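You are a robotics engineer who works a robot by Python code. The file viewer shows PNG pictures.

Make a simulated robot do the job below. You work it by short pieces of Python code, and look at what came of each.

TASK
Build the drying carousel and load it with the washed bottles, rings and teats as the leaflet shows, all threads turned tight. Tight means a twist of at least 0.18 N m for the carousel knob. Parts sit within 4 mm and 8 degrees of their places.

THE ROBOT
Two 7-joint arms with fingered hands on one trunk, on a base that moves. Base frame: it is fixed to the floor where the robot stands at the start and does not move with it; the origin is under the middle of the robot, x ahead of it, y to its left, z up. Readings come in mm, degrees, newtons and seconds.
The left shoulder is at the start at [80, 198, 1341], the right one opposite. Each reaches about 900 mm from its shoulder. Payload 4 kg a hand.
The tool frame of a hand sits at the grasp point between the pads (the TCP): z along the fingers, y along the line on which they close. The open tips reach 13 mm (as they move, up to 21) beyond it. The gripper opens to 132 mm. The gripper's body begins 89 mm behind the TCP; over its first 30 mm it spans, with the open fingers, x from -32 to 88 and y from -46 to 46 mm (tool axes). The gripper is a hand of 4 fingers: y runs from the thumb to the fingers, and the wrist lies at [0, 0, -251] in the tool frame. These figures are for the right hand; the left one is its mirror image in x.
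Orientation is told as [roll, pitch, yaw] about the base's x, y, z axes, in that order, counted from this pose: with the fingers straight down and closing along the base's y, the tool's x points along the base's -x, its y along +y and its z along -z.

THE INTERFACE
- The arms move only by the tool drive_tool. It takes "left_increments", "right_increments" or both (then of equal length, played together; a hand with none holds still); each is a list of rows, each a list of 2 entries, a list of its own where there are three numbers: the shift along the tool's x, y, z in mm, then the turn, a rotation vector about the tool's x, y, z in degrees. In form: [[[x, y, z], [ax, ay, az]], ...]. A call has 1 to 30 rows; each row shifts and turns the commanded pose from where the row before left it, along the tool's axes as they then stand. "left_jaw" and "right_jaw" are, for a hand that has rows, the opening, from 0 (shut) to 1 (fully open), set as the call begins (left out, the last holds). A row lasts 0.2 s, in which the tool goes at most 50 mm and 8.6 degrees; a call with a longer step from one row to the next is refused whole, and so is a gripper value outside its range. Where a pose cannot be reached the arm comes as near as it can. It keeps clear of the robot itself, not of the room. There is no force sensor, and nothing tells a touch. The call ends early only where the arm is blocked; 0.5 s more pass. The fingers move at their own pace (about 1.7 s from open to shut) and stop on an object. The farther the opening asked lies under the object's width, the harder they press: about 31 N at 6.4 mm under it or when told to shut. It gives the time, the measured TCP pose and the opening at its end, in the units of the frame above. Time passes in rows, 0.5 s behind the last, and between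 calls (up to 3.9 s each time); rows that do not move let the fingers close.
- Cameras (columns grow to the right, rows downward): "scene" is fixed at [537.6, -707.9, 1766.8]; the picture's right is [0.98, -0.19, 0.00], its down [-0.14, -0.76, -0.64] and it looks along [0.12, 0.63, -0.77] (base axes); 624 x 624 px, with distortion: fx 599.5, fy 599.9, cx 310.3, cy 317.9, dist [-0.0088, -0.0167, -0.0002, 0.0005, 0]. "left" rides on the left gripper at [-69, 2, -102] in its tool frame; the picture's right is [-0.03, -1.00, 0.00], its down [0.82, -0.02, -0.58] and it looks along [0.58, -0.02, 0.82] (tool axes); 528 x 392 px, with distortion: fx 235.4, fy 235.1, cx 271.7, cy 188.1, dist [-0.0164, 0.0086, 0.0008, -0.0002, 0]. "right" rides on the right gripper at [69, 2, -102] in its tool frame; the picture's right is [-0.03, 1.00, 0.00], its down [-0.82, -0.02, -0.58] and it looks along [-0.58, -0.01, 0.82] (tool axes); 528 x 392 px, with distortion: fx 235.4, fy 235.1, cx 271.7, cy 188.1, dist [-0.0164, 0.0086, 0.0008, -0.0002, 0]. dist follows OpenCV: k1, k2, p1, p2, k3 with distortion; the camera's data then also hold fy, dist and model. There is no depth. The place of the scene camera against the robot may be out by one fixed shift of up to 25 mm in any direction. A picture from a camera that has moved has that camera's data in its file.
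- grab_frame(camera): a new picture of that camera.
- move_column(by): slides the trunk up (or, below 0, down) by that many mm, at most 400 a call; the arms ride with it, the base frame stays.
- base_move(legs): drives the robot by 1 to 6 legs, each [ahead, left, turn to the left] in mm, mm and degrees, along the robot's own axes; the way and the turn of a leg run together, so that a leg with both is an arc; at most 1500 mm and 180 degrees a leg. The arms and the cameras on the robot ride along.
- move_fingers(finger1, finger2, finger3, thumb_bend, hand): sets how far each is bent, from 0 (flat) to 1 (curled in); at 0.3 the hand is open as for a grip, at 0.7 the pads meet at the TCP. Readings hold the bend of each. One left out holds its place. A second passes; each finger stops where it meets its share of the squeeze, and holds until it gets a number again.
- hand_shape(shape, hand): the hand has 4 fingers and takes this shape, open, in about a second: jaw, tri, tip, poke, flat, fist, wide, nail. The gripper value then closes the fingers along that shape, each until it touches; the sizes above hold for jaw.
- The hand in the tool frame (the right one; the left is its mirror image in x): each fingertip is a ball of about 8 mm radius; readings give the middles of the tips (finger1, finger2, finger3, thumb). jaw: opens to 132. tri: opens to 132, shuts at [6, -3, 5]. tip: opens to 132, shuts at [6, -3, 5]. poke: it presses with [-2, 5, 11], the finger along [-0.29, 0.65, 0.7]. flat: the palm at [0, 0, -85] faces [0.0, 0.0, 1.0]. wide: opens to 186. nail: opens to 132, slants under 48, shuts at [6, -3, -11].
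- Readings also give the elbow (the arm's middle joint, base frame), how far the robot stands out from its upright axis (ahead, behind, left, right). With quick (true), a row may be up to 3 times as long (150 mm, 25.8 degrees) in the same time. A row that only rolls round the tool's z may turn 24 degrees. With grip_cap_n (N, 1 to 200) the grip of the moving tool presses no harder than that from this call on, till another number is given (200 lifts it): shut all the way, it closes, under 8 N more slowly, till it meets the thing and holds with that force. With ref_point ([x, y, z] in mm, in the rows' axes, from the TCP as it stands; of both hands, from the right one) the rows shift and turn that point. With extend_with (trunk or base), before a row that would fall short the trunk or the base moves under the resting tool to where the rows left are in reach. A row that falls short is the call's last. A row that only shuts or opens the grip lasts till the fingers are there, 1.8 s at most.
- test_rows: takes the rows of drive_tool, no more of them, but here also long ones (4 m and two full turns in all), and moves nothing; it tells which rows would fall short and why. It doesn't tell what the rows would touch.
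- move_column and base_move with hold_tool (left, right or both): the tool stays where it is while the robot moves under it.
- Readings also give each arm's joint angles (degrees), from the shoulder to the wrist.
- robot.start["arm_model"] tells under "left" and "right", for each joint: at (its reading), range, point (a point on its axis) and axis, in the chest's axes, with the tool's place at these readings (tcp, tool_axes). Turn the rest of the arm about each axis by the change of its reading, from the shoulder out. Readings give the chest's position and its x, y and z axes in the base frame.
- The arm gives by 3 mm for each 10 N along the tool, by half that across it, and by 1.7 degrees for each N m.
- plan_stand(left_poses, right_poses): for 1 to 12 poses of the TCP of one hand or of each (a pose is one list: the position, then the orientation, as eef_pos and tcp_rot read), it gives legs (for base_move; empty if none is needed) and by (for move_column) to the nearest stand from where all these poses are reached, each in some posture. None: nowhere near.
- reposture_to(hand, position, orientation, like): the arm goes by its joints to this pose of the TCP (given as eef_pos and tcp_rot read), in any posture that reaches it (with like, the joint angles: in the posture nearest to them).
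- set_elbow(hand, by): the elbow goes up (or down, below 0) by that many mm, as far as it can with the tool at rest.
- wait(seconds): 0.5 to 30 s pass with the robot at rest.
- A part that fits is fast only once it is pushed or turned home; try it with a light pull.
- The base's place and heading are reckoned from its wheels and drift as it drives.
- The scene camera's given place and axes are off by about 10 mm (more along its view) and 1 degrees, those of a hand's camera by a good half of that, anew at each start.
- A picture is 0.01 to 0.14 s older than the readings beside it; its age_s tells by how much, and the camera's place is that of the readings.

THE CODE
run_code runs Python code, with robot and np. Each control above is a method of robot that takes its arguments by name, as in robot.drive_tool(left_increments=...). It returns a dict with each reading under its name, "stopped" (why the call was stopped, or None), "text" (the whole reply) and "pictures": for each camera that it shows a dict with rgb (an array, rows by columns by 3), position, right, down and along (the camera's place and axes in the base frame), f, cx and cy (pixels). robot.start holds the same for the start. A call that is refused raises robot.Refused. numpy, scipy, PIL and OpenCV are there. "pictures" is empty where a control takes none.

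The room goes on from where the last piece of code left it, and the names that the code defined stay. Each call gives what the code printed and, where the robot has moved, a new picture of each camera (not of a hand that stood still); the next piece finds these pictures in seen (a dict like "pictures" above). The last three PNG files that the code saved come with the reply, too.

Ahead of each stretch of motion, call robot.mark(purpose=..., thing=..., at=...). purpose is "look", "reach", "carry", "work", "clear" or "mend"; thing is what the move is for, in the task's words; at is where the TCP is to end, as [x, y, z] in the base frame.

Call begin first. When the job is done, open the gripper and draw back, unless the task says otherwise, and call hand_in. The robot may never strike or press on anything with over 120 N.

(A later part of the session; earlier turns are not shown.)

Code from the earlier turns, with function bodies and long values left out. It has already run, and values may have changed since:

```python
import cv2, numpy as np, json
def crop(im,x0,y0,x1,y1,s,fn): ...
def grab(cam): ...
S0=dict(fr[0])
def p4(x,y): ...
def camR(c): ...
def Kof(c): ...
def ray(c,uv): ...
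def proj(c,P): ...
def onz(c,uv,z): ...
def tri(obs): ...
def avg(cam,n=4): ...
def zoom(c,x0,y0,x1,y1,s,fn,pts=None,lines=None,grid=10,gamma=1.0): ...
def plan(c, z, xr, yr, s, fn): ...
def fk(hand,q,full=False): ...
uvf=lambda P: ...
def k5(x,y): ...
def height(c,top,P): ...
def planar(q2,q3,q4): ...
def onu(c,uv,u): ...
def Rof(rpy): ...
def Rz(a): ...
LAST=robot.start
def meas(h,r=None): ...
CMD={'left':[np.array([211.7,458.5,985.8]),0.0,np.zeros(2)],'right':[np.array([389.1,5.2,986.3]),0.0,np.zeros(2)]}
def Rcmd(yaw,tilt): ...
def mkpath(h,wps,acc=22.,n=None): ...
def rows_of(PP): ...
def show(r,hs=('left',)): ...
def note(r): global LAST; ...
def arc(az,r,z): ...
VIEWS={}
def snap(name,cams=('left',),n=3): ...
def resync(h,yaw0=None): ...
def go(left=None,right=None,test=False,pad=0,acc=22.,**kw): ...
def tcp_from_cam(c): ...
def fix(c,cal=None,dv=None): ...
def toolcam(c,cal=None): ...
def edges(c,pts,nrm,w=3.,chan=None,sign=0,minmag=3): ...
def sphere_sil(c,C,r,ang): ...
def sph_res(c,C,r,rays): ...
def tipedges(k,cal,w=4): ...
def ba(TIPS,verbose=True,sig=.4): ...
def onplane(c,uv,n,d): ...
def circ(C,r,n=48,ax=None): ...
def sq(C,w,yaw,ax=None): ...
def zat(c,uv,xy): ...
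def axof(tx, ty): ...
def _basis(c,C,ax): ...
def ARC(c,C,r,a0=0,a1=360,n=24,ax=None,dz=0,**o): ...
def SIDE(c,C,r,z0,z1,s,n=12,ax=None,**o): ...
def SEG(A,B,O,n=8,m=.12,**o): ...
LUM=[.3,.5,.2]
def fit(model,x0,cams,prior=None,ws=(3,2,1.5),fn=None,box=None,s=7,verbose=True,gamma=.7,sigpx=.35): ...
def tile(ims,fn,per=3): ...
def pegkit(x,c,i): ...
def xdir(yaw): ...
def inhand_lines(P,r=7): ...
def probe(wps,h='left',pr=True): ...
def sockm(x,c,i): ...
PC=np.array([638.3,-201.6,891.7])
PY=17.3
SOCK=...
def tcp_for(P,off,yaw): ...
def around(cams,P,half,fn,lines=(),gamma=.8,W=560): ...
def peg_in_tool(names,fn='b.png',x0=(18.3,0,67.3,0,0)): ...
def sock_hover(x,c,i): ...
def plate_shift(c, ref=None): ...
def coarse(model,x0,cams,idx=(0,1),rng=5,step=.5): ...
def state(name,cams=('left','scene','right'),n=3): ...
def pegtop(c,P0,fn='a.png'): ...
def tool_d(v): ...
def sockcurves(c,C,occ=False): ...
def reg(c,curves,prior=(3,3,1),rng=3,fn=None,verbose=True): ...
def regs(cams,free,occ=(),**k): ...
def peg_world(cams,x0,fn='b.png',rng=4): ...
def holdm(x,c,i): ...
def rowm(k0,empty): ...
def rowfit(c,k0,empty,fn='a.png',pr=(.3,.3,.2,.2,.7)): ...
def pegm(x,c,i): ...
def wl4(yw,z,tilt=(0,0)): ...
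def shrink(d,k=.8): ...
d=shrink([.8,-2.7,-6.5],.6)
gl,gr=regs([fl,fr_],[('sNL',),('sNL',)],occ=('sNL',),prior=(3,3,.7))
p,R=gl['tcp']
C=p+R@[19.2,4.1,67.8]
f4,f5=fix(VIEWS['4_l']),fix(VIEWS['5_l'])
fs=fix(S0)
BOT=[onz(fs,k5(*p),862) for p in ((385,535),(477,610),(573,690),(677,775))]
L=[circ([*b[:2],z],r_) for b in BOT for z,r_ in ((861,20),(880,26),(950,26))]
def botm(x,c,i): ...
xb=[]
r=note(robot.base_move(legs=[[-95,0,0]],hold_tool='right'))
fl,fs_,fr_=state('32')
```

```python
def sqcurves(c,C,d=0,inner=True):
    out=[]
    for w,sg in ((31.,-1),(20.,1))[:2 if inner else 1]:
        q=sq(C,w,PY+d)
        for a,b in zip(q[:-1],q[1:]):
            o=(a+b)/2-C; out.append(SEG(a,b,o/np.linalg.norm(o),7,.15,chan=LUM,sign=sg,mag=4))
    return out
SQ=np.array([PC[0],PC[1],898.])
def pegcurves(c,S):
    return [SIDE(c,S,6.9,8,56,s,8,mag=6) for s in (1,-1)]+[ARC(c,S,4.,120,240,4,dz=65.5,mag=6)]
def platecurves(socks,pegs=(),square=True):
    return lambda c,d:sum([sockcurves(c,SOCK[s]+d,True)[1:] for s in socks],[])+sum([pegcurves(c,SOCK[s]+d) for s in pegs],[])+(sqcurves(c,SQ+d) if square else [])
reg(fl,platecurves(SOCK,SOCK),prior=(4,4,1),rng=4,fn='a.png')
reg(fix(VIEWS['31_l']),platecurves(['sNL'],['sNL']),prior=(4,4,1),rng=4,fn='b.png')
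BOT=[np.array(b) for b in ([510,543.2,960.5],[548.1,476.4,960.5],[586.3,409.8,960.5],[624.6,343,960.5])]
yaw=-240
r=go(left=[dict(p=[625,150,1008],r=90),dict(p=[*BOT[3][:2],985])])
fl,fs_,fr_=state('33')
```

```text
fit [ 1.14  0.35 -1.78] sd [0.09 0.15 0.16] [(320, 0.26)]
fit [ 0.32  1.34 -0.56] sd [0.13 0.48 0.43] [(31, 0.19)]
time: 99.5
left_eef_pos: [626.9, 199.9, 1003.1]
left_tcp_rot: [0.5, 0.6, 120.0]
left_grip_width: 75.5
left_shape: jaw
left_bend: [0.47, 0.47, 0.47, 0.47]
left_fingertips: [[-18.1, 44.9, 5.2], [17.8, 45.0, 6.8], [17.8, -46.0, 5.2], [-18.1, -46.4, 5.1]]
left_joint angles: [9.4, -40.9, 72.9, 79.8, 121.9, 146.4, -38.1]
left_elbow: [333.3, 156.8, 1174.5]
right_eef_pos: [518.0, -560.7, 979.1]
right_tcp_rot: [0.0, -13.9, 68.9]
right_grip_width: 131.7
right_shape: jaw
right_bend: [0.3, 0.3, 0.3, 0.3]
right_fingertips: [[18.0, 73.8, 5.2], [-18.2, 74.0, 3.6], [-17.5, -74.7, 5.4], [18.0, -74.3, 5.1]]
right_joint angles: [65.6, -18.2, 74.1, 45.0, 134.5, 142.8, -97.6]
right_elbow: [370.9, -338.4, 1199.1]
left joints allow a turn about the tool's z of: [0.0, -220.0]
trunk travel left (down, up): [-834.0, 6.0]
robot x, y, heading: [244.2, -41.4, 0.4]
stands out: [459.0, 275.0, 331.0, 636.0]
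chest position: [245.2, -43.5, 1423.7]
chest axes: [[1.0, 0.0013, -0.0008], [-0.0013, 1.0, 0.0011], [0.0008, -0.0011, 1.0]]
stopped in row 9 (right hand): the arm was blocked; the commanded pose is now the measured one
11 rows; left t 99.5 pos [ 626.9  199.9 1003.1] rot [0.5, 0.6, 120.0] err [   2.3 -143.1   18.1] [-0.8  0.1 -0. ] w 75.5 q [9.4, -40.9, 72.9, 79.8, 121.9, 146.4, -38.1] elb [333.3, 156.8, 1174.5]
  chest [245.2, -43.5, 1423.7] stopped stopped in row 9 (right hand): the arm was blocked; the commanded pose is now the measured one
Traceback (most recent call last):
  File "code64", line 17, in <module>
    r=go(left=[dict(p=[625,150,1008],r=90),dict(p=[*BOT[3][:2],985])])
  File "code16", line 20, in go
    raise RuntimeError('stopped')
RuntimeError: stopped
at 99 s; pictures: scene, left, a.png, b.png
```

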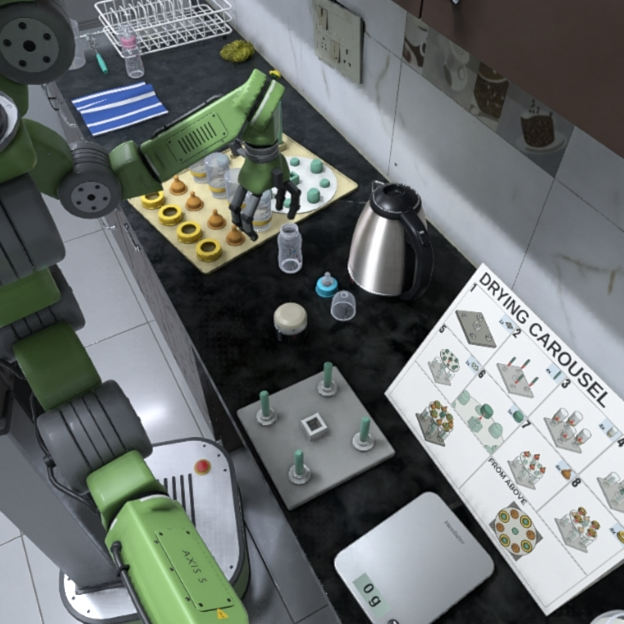

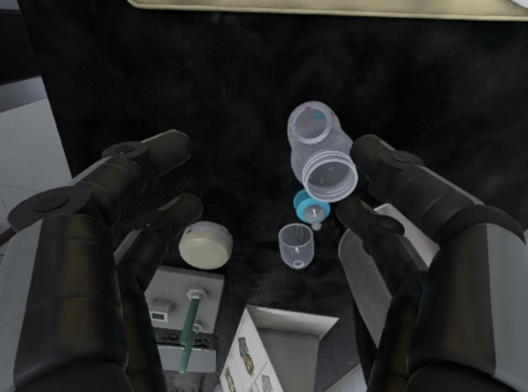

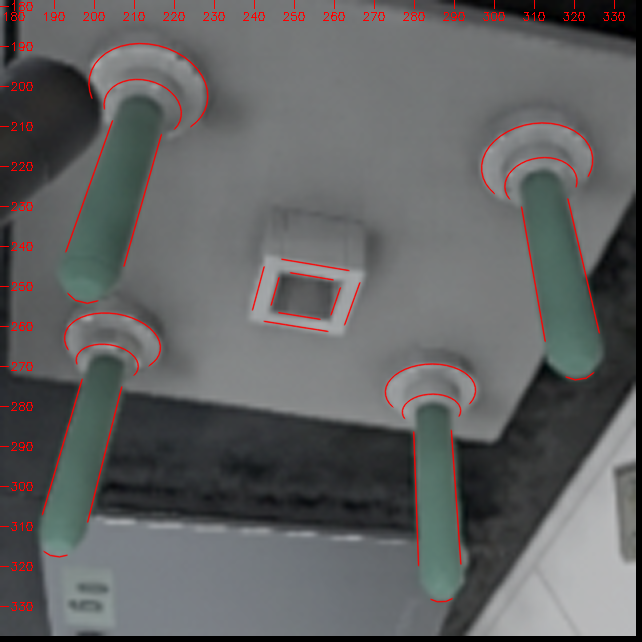

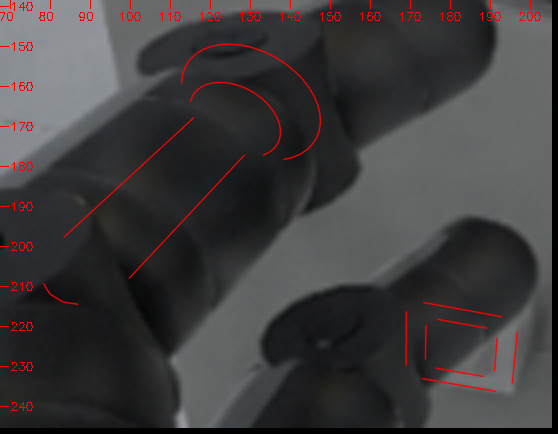

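```python
resync('right')
def j2est(P):
    ch=np.array(LAST['chest position']); sh=ch+[79,197,0]; d=np.array(P)+[0,0,251]-sh; r_=np.hypot(d[...,0],d[...,1])
    return -37+(r_-315)*.31+(-d[...,2]-170)*.15, np.degrees(np.arctan2(d[...,1],d[...,0]))
def j2min(wps):
    PP=mkpath('left',wps); j,a=j2est(PP[:,:3]); s=(a>-15)&(a<55)
    return (round(j[s].min(),1),PP[s][j[s].argmin(),:3].round()) if s.any() else None
w=[dict(p=[650,260,998],yaw=-240,tilt=[0,0],v=22,r=35),dict(p=[*BOT[3][:2],985],v=25)]
print(j2min(w))
r=go(left=w)
fl,fs_,fr_=state('33')
def botfit(c,B,fn='a.png'):
    m=lambda x,cc,i:[ARC(cc,x[:3],26.6,120,240,24,dz=-1.2,mag=4),ARC(cc,x[:3],27.6,-60,60,16,dz=-70,mag=4)]+[SIDE(cc,x[:3],27.6,-60,-10,s,12,mag=4) for s in (1,-1)]
    x=fit(m,coarse(m,B,[c],rng=4,step=1),[c],prior=[3,3,1],ws=(2.5,1.5),fn=fn); p,R=c['tcp']; print('in tool',R.T@(x-p)); return x
x=botfit(fl,BOT[3])
```

```text
(np.float64(-39.8), array([ 627.,  200., 1003.]))
8 rows; left t 101.5 pos [623.8 343.6 985.2] rot [0.2, 0.0, 119.9] err [-0.8  0.6  0.2] [-0.1  0.2 -0.1] w 75.5 q [32.2, -29.8, 70.4, 67.8, 126.5, 139.3, -55.9] elb [369.0, 182.4, 1172.7]
  chest [246.0, -42.4, 1422.9] stopped None
rest tcp [622.8 344.5 985.5] err [-1.8  1.5  0.5] [-0.1  0.2 -0.2]
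fit [625.36 341.31 959.22] sd [0.11 0.14 0.22] [(61, 0.25)]
in tool [ 4.  -0.7 26.2]
at 101 s; pictures: scene, left, a.png
```

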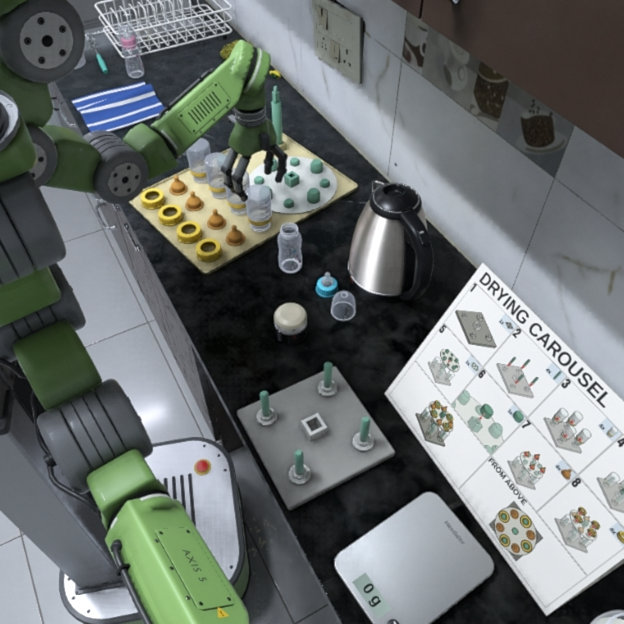

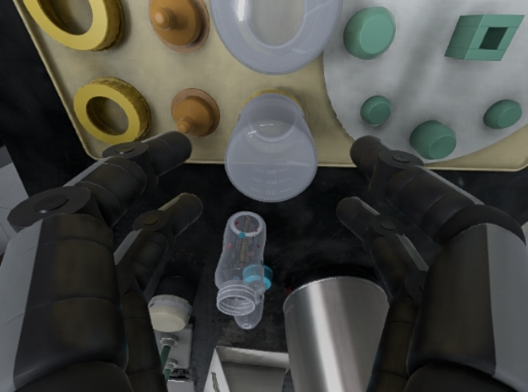

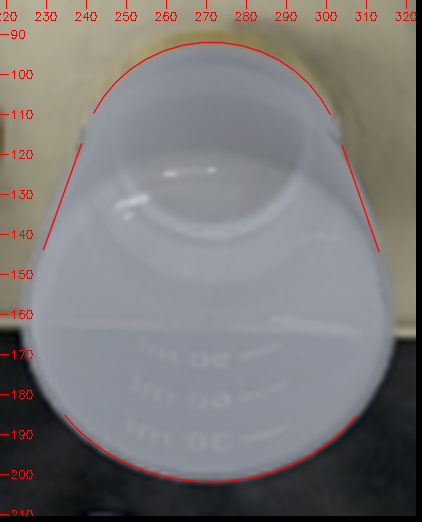

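```python
p,R=fl['tcp']; d=shrink(x-[0,0,39]-p,.6)
r=go(left=[dict(d=[d[0],d[1],-16],v=16,r=6),dict(d=[0,0,d[2]+16],v=20)])
Z=[[[0,0,0],[0,0,0]]]
r=note(robot.drive_tool(left_increments=Z,left_jaw=0.2,grip_cap_n=20)); show(r); print(r['left_fingertips'])
fl,fs_,fr_=state('34')
```

```text
5 rows; left t 103.6 pos [625.1 342.7 922.6] rot [0.2, 0.0, 119.9] err [-1.6  2.4  2.9] [-0.1  0.2 -0.1] w 75.5 q [31.8, -25.5, 57.7, 69.1, 135.0, 126.7, -46.9] elb [365.6, 182.6, 1153.2]
  chest [246.1, -42.5, 1422.9] stopped None
left t 105.1 pos [625.3 342.7 922.5] rot [0.2, -0.1, 119.9] err [-1.4  2.4  2.8] [-0.   0.2 -0.1] w 38.6 q [31.8, -25.4, 57.7, 69.0, 135.0, 126.7, -46.9] elb [362.9, 182.0, 1150.5]
  chest [246.0, -42.5, 1422.9] stopped None
[[-17.9, 26.3, 3.8], [17.6, 26.5, 3.9], [17.8, -26.1, 4.2], [-18.7, -24.9, 4.5]]
rest tcp [624.  341.8 922.4] err [-2.7  1.5  2.7] [ 0.   0.2 -0.1]
at 105 s; pictures: scene, left
```

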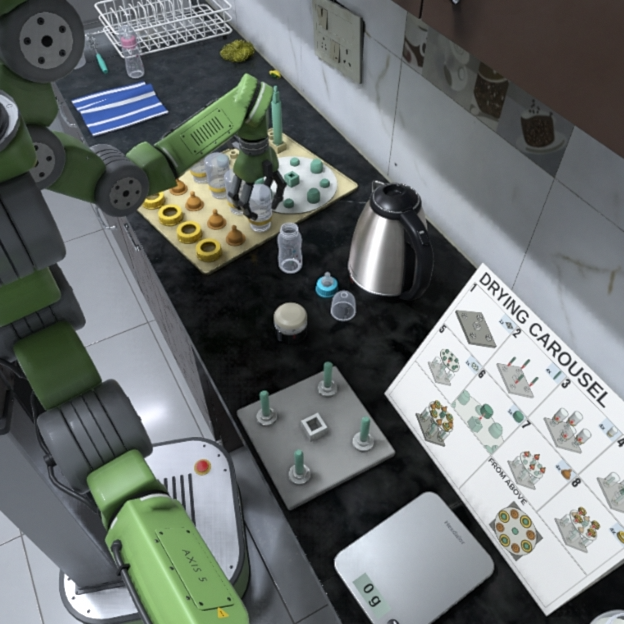

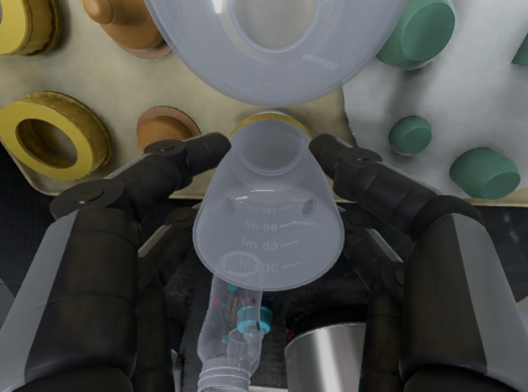

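```python
FO=np.array([1.1,.3,-.8])   # frame shift after the base move
def carry_bottle(s,via):
    T=SOCK[s]*[1,1,0]+[0,0,896+61.5]+FO; OFF=np.array([1.3,.8,-.8]); p0=CMD['left'][0]
    robot.mark(purpose='carry',thing='bottle',at=(T-[0,0,20]).round().tolist())
    w=[dict(d=[0,0,12],v=14,r=5),dict(p=[p0[0]+4,p0[1]-4,1036],r=30,v=32)]+via+[dict(p=[*(T-OFF)[:2],1040],r=16),dict(p=T-OFF,v=22)]
    print(j2min(w)); return go(left=w)
r=carry_bottle('sFR',[dict(p=[695,230,1042],r=70,v=34),dict(p=[715,0,1042],r=80,v=40)])
fl,fs_,fr_=state('35')
around([fl,fs_,fr_],SOCK['sFR']+[0,0,25],60,'a.png',W=560)
```

```text
(np.float64(-29.2), array([ 646.,  310., 1037.]))
23 rows; left t 111.0 pos [ 710.3 -241.8  956.4] rot [0.1, -0.2, 119.8] err [-2.9 -0.3 -1.1] [ 0.1  0.2 -0.2] w 38.2 q [-45.9, 31.8, 20.7, 44.1, 139.5, 119.1, 35.3] elb [495.1, -18.6, 1212.1]
  chest [247.5, -45.5, 1426.6] stopped None
rest tcp [ 709.6 -240.5  957.1] err [-3.6  1.  -0.4] [ 0.2  0.2 -0.1]
at 111 s; pictures: scene, left, a.png
```

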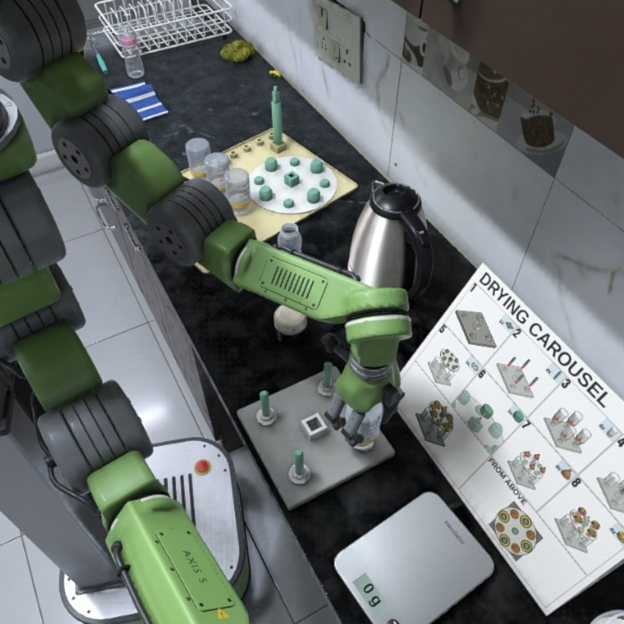

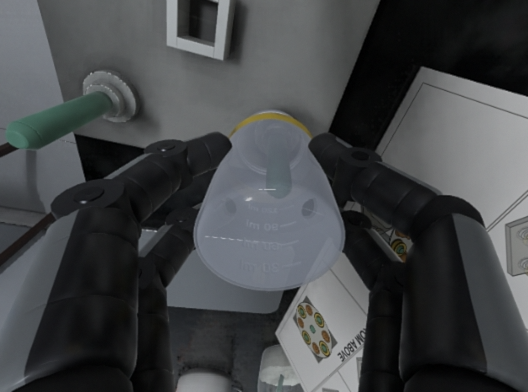

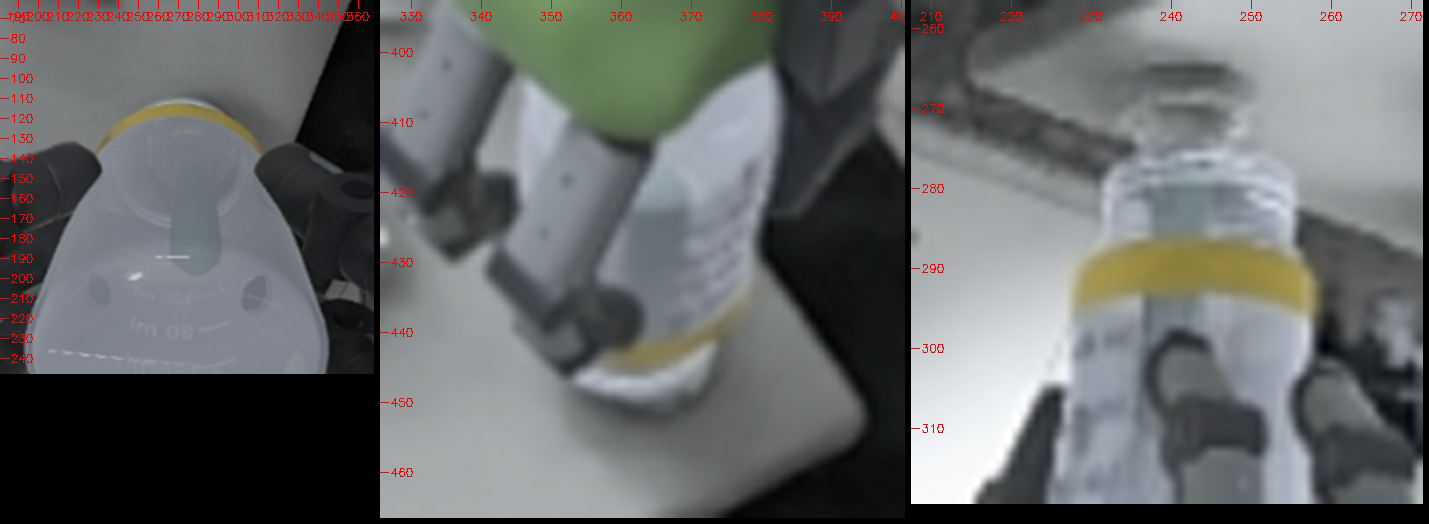

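```python
def sqcurves(c,C,d=0,inner=True):
    out=[]
    for w,sg in ((32.,-1),(20.,1))[:2 if inner else 1]:
        q=sq(C,w,PY+d)
        for a,b in zip(q[:-1],q[1:]):
            o=(a+b)/2-C; out.append(SEG(a,b,o/np.linalg.norm(o),7,.15,chan=LUM,sign=sg,mag=4))
    return out
gl=reg(fl,platecurves(['sNR'],['sNR']),prior=(4,4,1.5),rng=4,fn='c.png')
gr=reg(fr_,platecurves(['sNR','sNL'],['sNR','sNL']),prior=(3,3,2),rng=3)
gs=fs_
YEL=[.6,.5,-1.1]
def botm2(x,c,i):
    C=x[:3]; ax=axof(x[3],x[4]); rn,r1,z1,r2,z2=x[5:10] if len(x)>5 else BSH
    if c['cam']=='left':
        return [ARC(c,C,26.6,115,245,24,ax,98,mag=4),ARC(c,C,r1,-55,55,16,ax,z1,chan=YEL,sign=-1,mag=8),ARC(c,C,r2,-55,55,16,ax,z2,chan=YEL,sign=1,mag=8)]+[SIDE(c,C,27.6,72,92,s,8,ax,mag=4) for s in (1,-1)]
    if c['cam']=='right':
        return [ARC(c,C,r1,-65,65,12,ax,z1,chan=YEL,sign=-1,mag=8),ARC(c,C,r2,-65,65,12,ax,z2,chan=YEL,sign=1,mag=8),ARC(c,C,rn,-60,60,10,ax,0,mag=6)]+[SIDE(c,C,rn,2,14,s,6,ax,mag=6) for s in (1,-1)]+[SIDE(c,C,(r1+r2)/2,z1+1,z2-1,s,4,ax,chan=YEL,sign=-1,mag=8) for s in (1,-1)]
    return [ARC(c,C,rn,-70,70,14,ax,0,mag=6),ARC(c,C,r1,-20,60,8,ax,z1,chan=YEL,sign=-1,mag=8)]
p,R=gl['tcp']; C0=p+R@[0,0,61.5]
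x=fit(botm2,[*C0,0,0,21,25,19,26.5,28],[gl,gr,gs],prior=[2,2,2,1.5,1.5,1,1,2,1,2],ws=(3,2,1.5),fn='b.png')
print('mouth in tool',R.T@(x[:3]-p),'to socket',SOCK['sFR']-x[:3])
around([gl,gs,gr],SOCK['sFR']+[0,0,5],36,'a.png',W=560,lines=[circ(SOCK['sFR']-[0,0,8.4],17.2),circ(SOCK['sFR'],6.9),circ(x[:3],x[5])])
```

```text
fit [ 1.53 -1.01 -1.07] sd [0.1  0.11 0.27] [(100, 0.29)]
fit [-1.08 -1.67 -0.48] sd [0.32 1.11 0.45] [(179, 0.28)]
fit [ 708.37 -240.15  897.01   -0.29    0.38   22.69   27.01   25.41   27.09   36.66] sd [0.17 0.26 0.08 0.13 0.19 0.23 0.2  0.27 0.17 0.75] [(65, 0.15), (39, 0.22), (18, 0.47)]
mouth in tool [ 1.  -0.  61.1] to socket [ 5.1 -0.9 -5.3]
at 111 s; pictures: c.png, b.png, a.png
```

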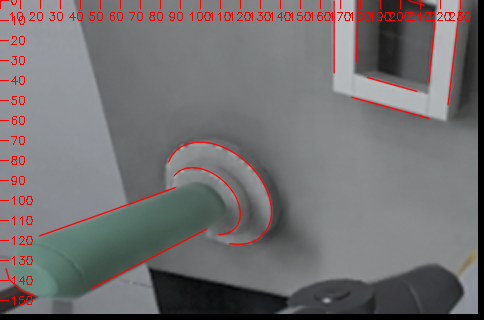

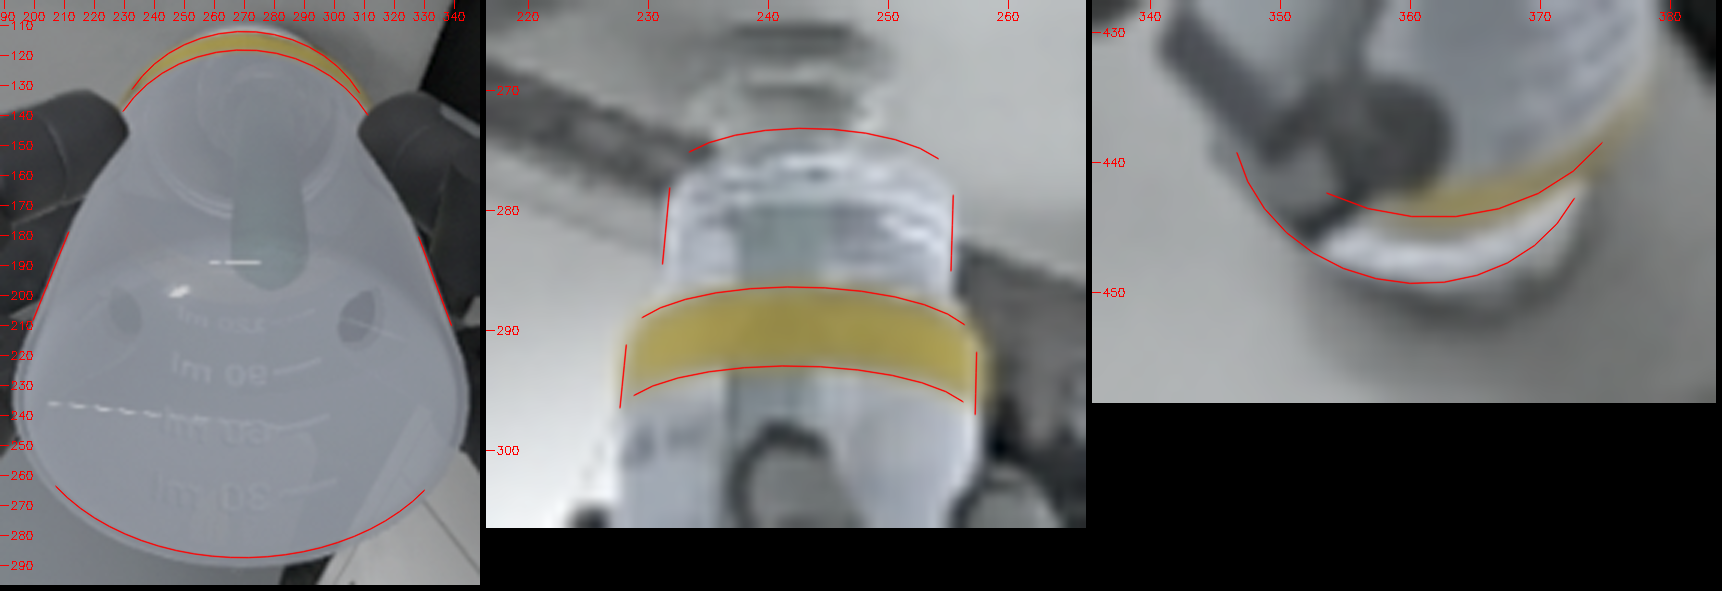

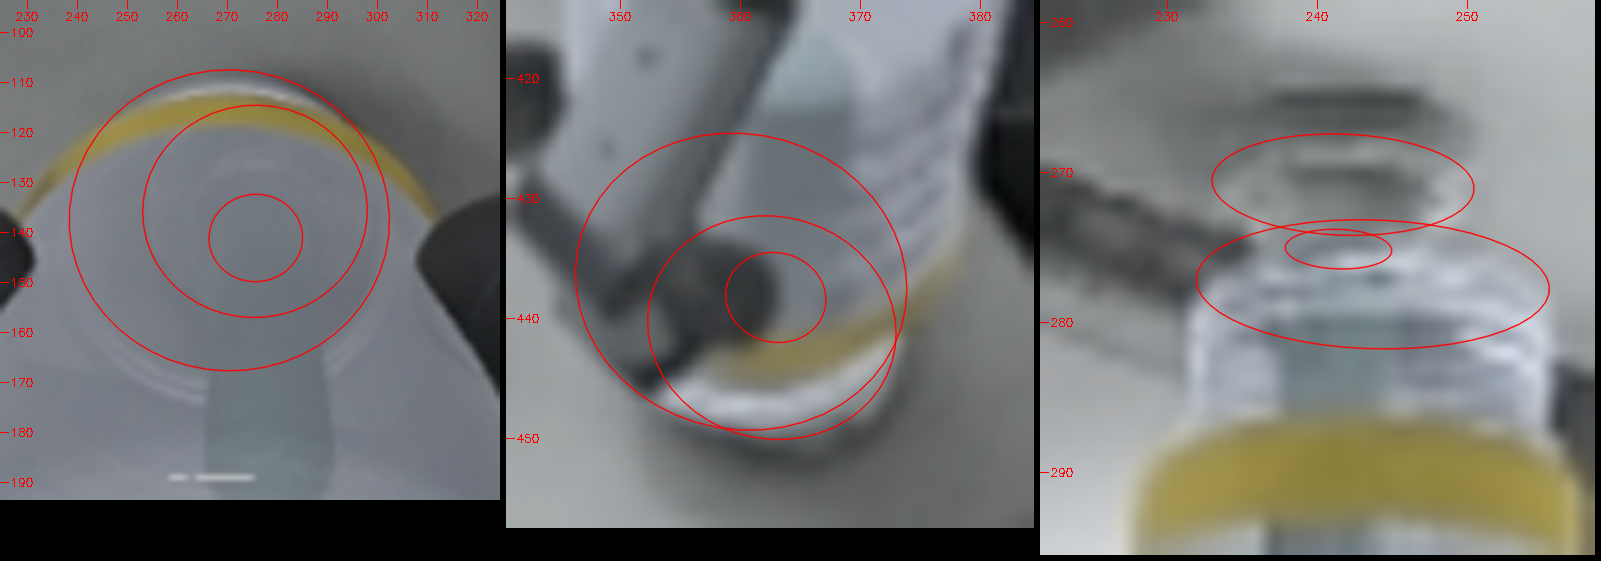

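```python
def botm2(x,c,i):
    C=x[:3]; ax=axof(x[3],x[4]); rn,r1,z1,r2,z2=22.5,27.05,21.6,27.05,32.8
    if c['cam']=='left':
        return [ARC(c,C,27.,115,245,24,ax,95.8,mag=4),ARC(c,C,r1,-55,55,16,ax,z1,chan=YEL,sign=-1,mag=8),ARC(c,C,r2,-55,55,16,ax,z2,chan=YEL,sign=1,mag=8)]+[SIDE(c,C,27.8,70,90,s,8,ax,mag=4) for s in (1,-1)]
    if c['cam']=='right':
        return [ARC(c,C,r1,-65,65,12,ax,z1,chan=YEL,sign=-1,mag=8),ARC(c,C,r2,-65,65,12,ax,z2,chan=YEL,sign=1,mag=8)]+[SIDE(c,C,rn,2,12,s,6,ax,mag=6) for s in (1,-1)]+[SIDE(c,C,27.6,z1+1,z2-1,s,4,ax,chan=YEL,sign=-1,mag=8) for s in (1,-1)]
    return []
def bottle_check(s,lsocks,rsocks,moff,fn=True):
    gl=reg(fl,platecurves(lsocks,lsocks),prior=(4,4,1.5),rng=4)
    gr=reg(fr_,platecurves(rsocks,rsocks,square=False),prior=(3,3,2),rng=3)
    p,R=gl['tcp']; x=fit(botm2,[*(p+R@moff),0,0],[gl,gr],prior=[2,2,2,1.5,1.5],ws=(3,2,1.5),fn='b.png' if fn else None)
    d=SOCK[s]-[0,0,16.2]-x[:3]; print('mouth in tool',R.T@(x[:3]-p),'to seat',d)
    around([gl,fs_,gr],SOCK[s]+[0,0,5],36,'a.png',W=480,lines=[circ(SOCK[s]-[0,0,8.4],17.2),circ(SOCK[s],6.9),circ(x[:3],22.5)])
    return d
r=go(left=[dict(d=shrink([5.1,-.9,-14],.7),v=8)])
fl,fs_,fr_=state('36')
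d=bottle_check('sFR',['sNR'],['sNR','sNL'],[1,0,57.3])
```

```text
2 rows; left t 111.8 pos [ 715.9 -242.3  944.2] rot [0.1, -0.3, 119.8] err [-1.7  0.   0.7] [ 0.2  0.2 -0.2] w 38.2 q [-45.5, 34.5, 17.3, 41.9, 141.8, 114.9, 37.3] elb [500.2, -20.3, 1215.1]
  chest [247.8, -45.7, 1426.6] stopped None
rest tcp [ 715.8 -243.7  943.4] err [-1.9 -1.4 -0.1] [ 0.2  0.2 -0.1]
fit [ 1.93 -2.75 -1.73] sd [0.1  0.1  0.26] [(84, 0.29)]
fit [-0.78 -0.63 -0.99] sd [0.35 1.27 0.59] [(137, 0.37)]
fit [ 714.19 -241.48  887.24   -0.24    0.07] sd [0.19 0.17 0.07 0.15 0.16] [(71, 0.18), (43, 0.36)]
mouth in tool [ 0.9 -0.1 57.9] to seat [ -0.8   0.4 -11.7]
at 112 s; pictures: scene, left, b.png, a.png
```

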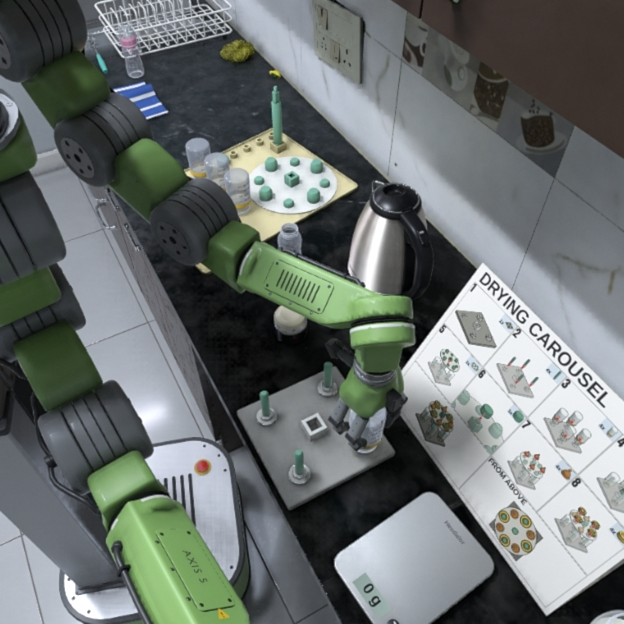

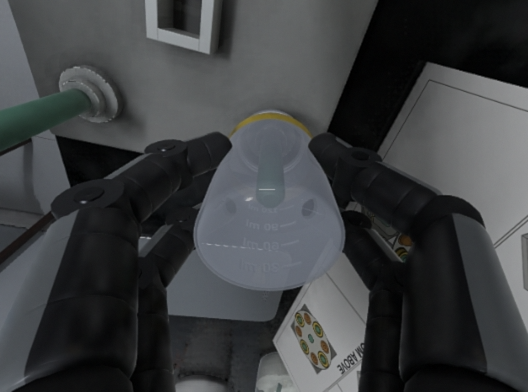

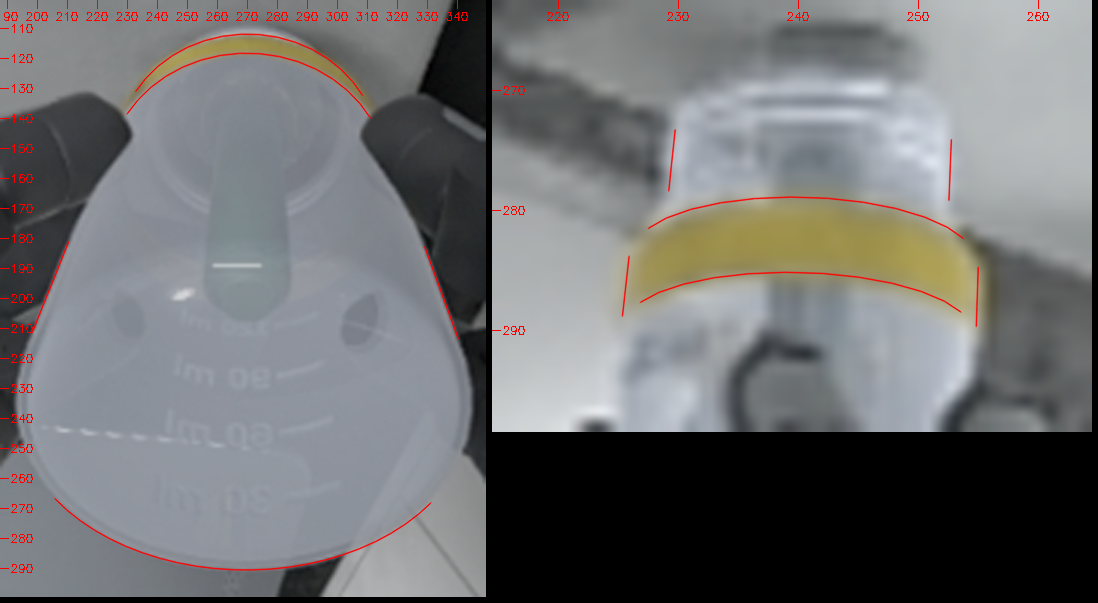

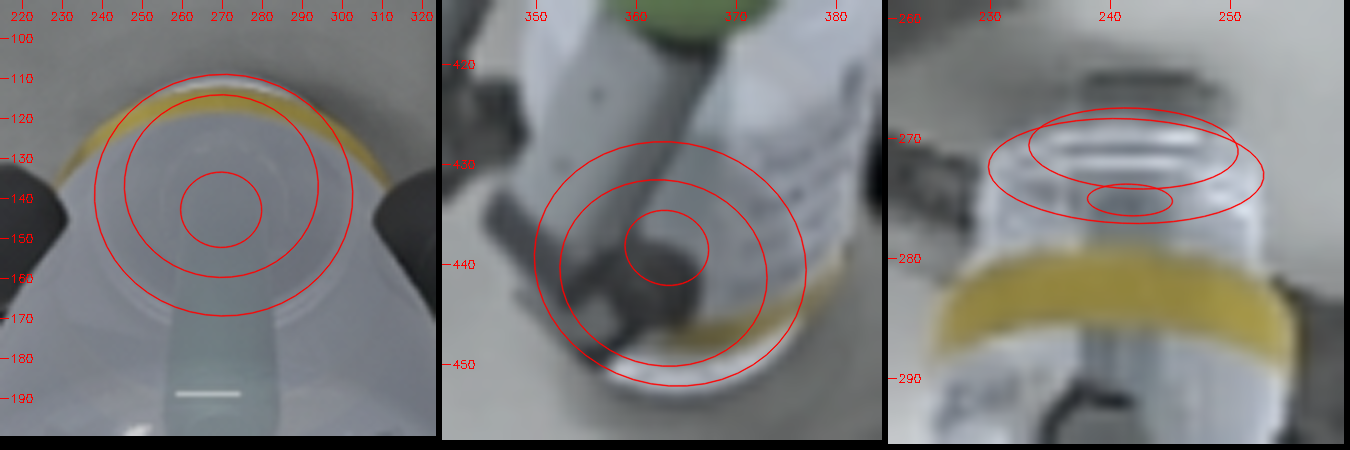

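```python
r=go(left=[dict(d=[-.3,.2,-13.5],v=5)])
fl,fs_,fr_=state('37')
d=bottle_check('sFR',['sNR'],['sNR','sNL'],[1,0,57.3])
```

```text
3 rows; left t 113.0 pos [ 715.8 -242.3  931.7] rot [0.1, -0.1, 119.8] err [-1.5 -0.2  1.7] [ 0.   0.1 -0.2] w 38.2 q [-45.5, 35.6, 15.1, 40.9, 143.5, 111.8, 38.9] elb [500.7, -24.2, 1212.8]
  chest [247.0, -43.9, 1427.8] stopped None
rest tcp [ 715.7 -241.6  933.2] err [-1.7  0.5  3.2] [ 0.1  0.1 -0. ]
fit [ 1.52 -0.54 -0.92] sd [0.1  0.09 0.24] [(85, 0.35)]
fit [-0.44  0.61 -1.85] sd [0.39 1.2  0.52] [(133, 0.35)]
fit [ 714.72 -241.68  876.4    -0.38    0.19] sd [0.19 0.14 0.07 0.15 0.14] [(70, 0.18), (43, 0.58)]
mouth in tool [ 0.9 -0.2 57.7] to seat [-1.3  0.6 -0.9]
at 113 s; pictures: scene, left, b.png, a.png
```

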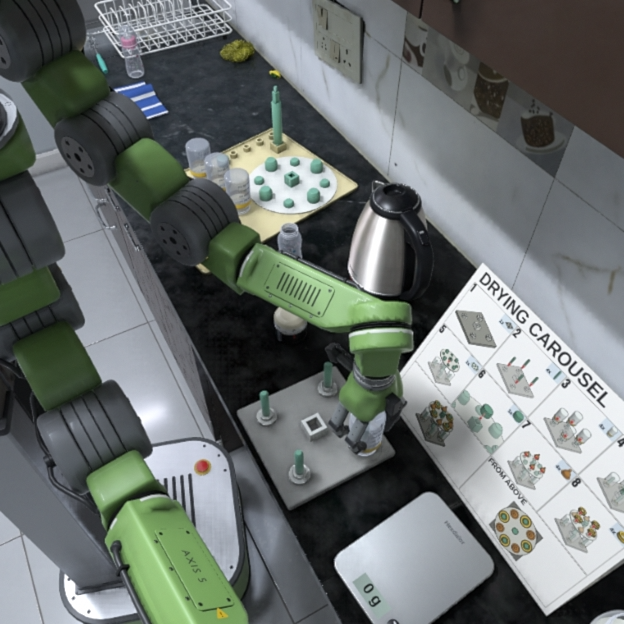

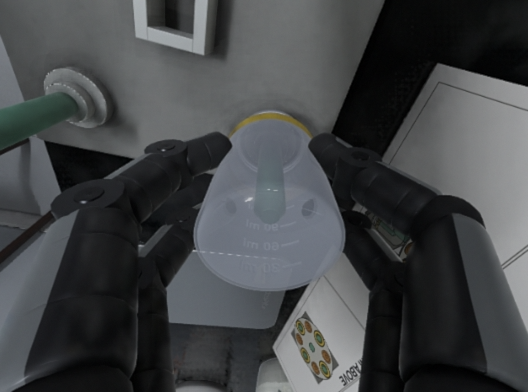

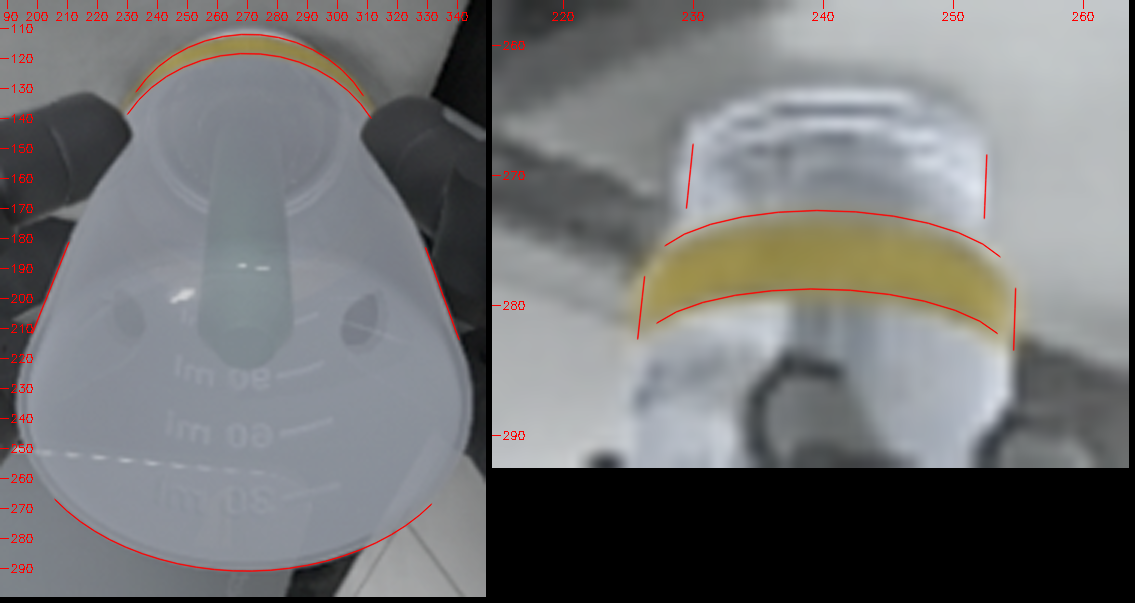

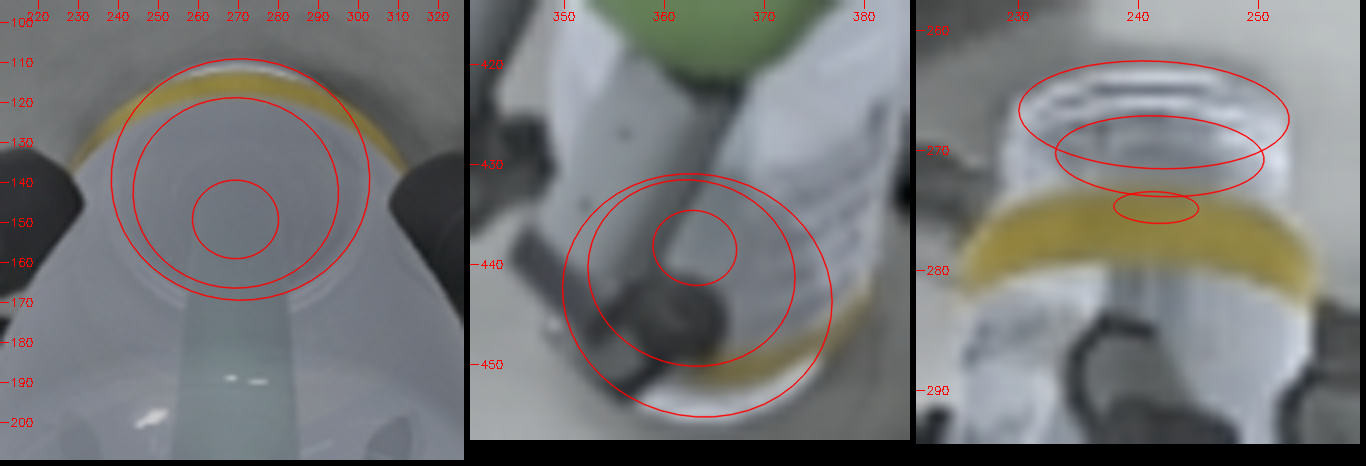

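```python
robot.mark(purpose='work',thing='bottle (press and try it)',at=[716,-242,932])
r=go(left=[dict(d=[0,0,-3],v=3)])
r=go(left=[dict(d=[0,0,9],v=4)])
fl,fs_,fr_=state('38')
d=bottle_check('sFR',['sNR'],['sNR','sNL'],[1,0,57.3],fn=False)
tile([zoom(VIEWS[k],220,255,265,295,10,None) for k in ('37_r','38_r')],'b.png')
```

```text
1 rows; left t 113.7 pos [ 715.8 -242.4  931.4] rot [-0.1, 0.0, 120.0] err [-1.5 -0.3  4.4] [ 0.1 -0.1 -0. ] w 38.3 q [-45.5, 35.9, 14.8, 40.7, 143.7, 111.4, 39.1] elb [499.2, -22.2, 1214.2]
  chest [245.0, -44.0, 1427.6] stopped None
3 rows; left t 114.8 pos [ 715.5 -241.6  936.5] rot [0.0, -0.2, 119.8] err [-1.8  0.5  0.5] [ 0.2  0.1 -0.2] w 38.4 q [-45.5, 34.6, 16.4, 41.8, 142.5, 113.5, 38.0] elb [498.8, -19.8, 1212.8]
  chest [246.8, -45.4, 1426.8] stopped None
rest tcp [ 715.6 -241.3  937.6] err [-1.7  0.8  1.6] [ 0.2  0.1 -0. ]
fit [ 2.56 -1.35 -0.99] sd [0.09 0.09 0.22] [(81, 0.26)]
fit [-0.49 -0.43 -1.51] sd [0.37 1.19 0.51] [(129, 0.34)]
fit [ 713.35 -240.34  880.74   -0.19   -0.07] sd [0.22 0.2  0.07 0.17 0.17] [(70, 0.22), (41, 0.58)]
mouth in tool [ 0.7  0.  57.8] to seat [ 0.1 -0.7 -5.2]
at 115 s; pictures: scene, left, a.png, b.png
```

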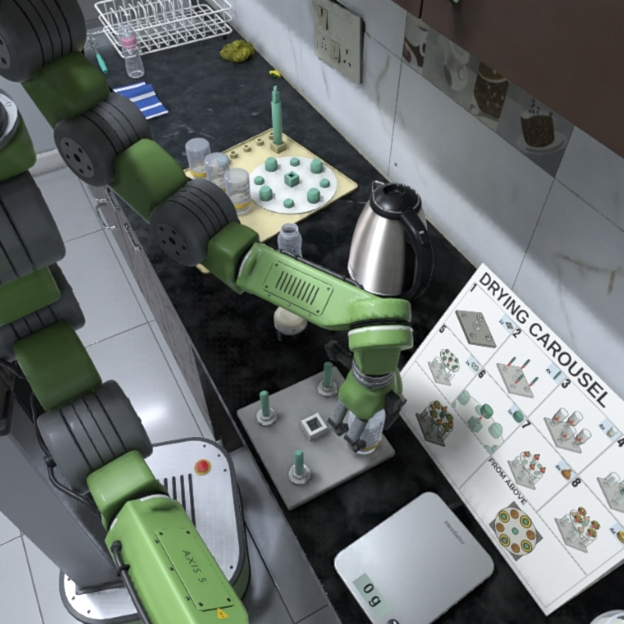

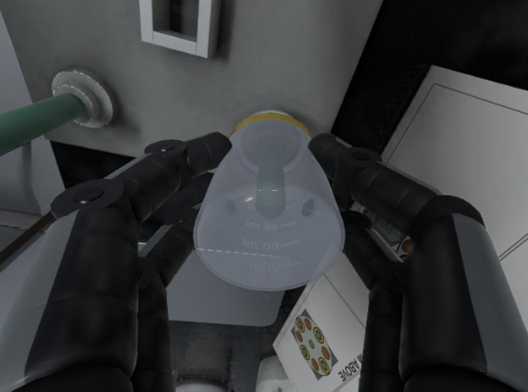

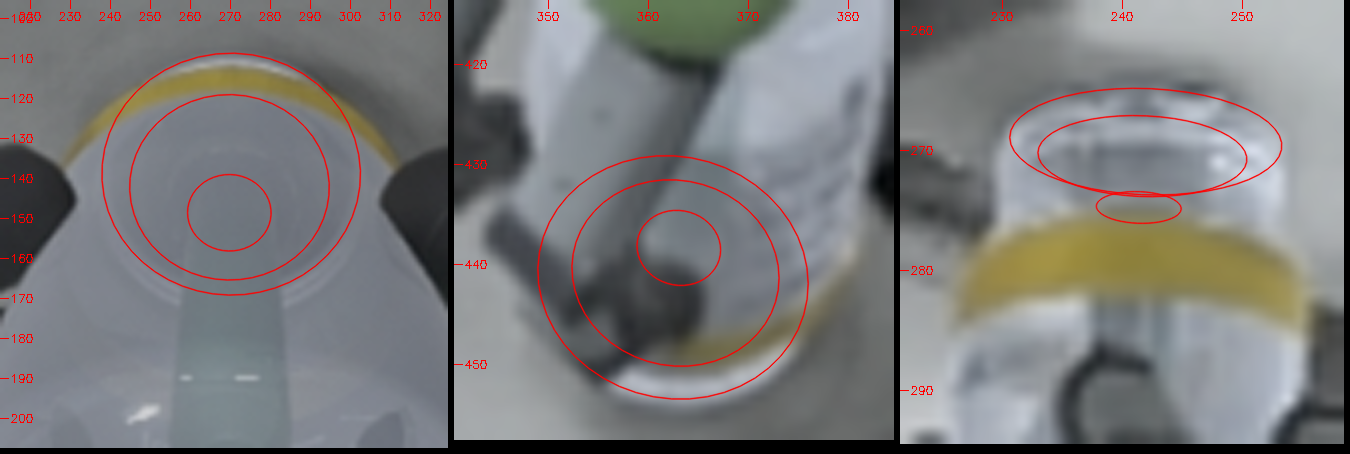

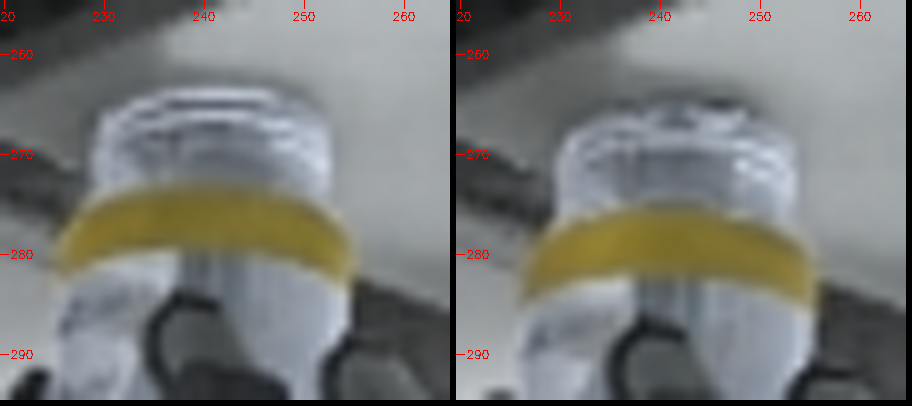

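```python
robot.mark(purpose='carry',thing='bottle',at=[716,-242,932])
r=go(left=[dict(d=[0,-.2,-5.5],v=4)])
def release_bottle():
    p0=CMD['left'][0]; robot.mark(purpose='clear',thing='bottle',at=[round(p0[0]),round(p0[1]),1000])
    note(robot.drive_tool(left_increments=Z,left_jaw=0.55))
def to_bottle(k,via):
    p0=CMD['left'][0]; B=BOT[k]+[.8,-1.5,0]; robot.mark(purpose='reach',thing='next bottle',at=[round(B[0]),round(B[1]),922])
    w=[dict(p=[p0[0],p0[1],1004],v=28,r=14)]+via+[dict(p=[B[0]+1.5,B[1]-1.5,985])]; print(j2min(w)); return go(left=w)
release_bottle()
r=to_bottle(2,[dict(p=[700,0,1004],r=80),dict(p=[685,230,1000],r=80,v=38)])
fl,fs_,fr_=state('39')
x=botfit(fl,BOT[2]+[.8,-1.5,-1.2])
around([fs_,fr_],SOCK['sFR']+[0,0,30],60,'b.png',W=480)
```

```text
2 rows; left t 115.7 pos [ 715.1 -242.1  934.5] rot [0.1, -0.1, 119.8] err [-2.2  0.2  4. ] [ 0.   0.1 -0.2] w 38.4 q [-45.5, 35.3, 15.3, 41.2, 143.3, 112.1, 38.7] elb [498.9, -22.1, 1214.3]
  chest [246.4, -45.2, 1426.9] stopped None
(np.float64(-23.2), array([633., 326., 992.]))
20 rows; left t 122.0 pos [588.2 409.7 987.7] rot [0.1, -0.2, 119.8] err [-0.4  2.9  2.7] [ 0.1  0.2 -0.2] w 72.0 q [43.8, -27.7, 70.8, 63.5, 129.1, 135.5, -64.7] elb [370.0, 199.2, 1185.1]
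  chest [244.9, -41.7, 1433.5] stopped None
rest tcp [588.5 409.3 986.9] err [-0.1  2.5  1.9] [ 0.1  0.2 -0.1]
fit [586.46 409.27 960.69] sd [0.1  0.14 0.23] [(53, 0.23)]
in tool [-0.9  1.7 26.2]
at 122 s; pictures: scene, left, a.png, b.png
```

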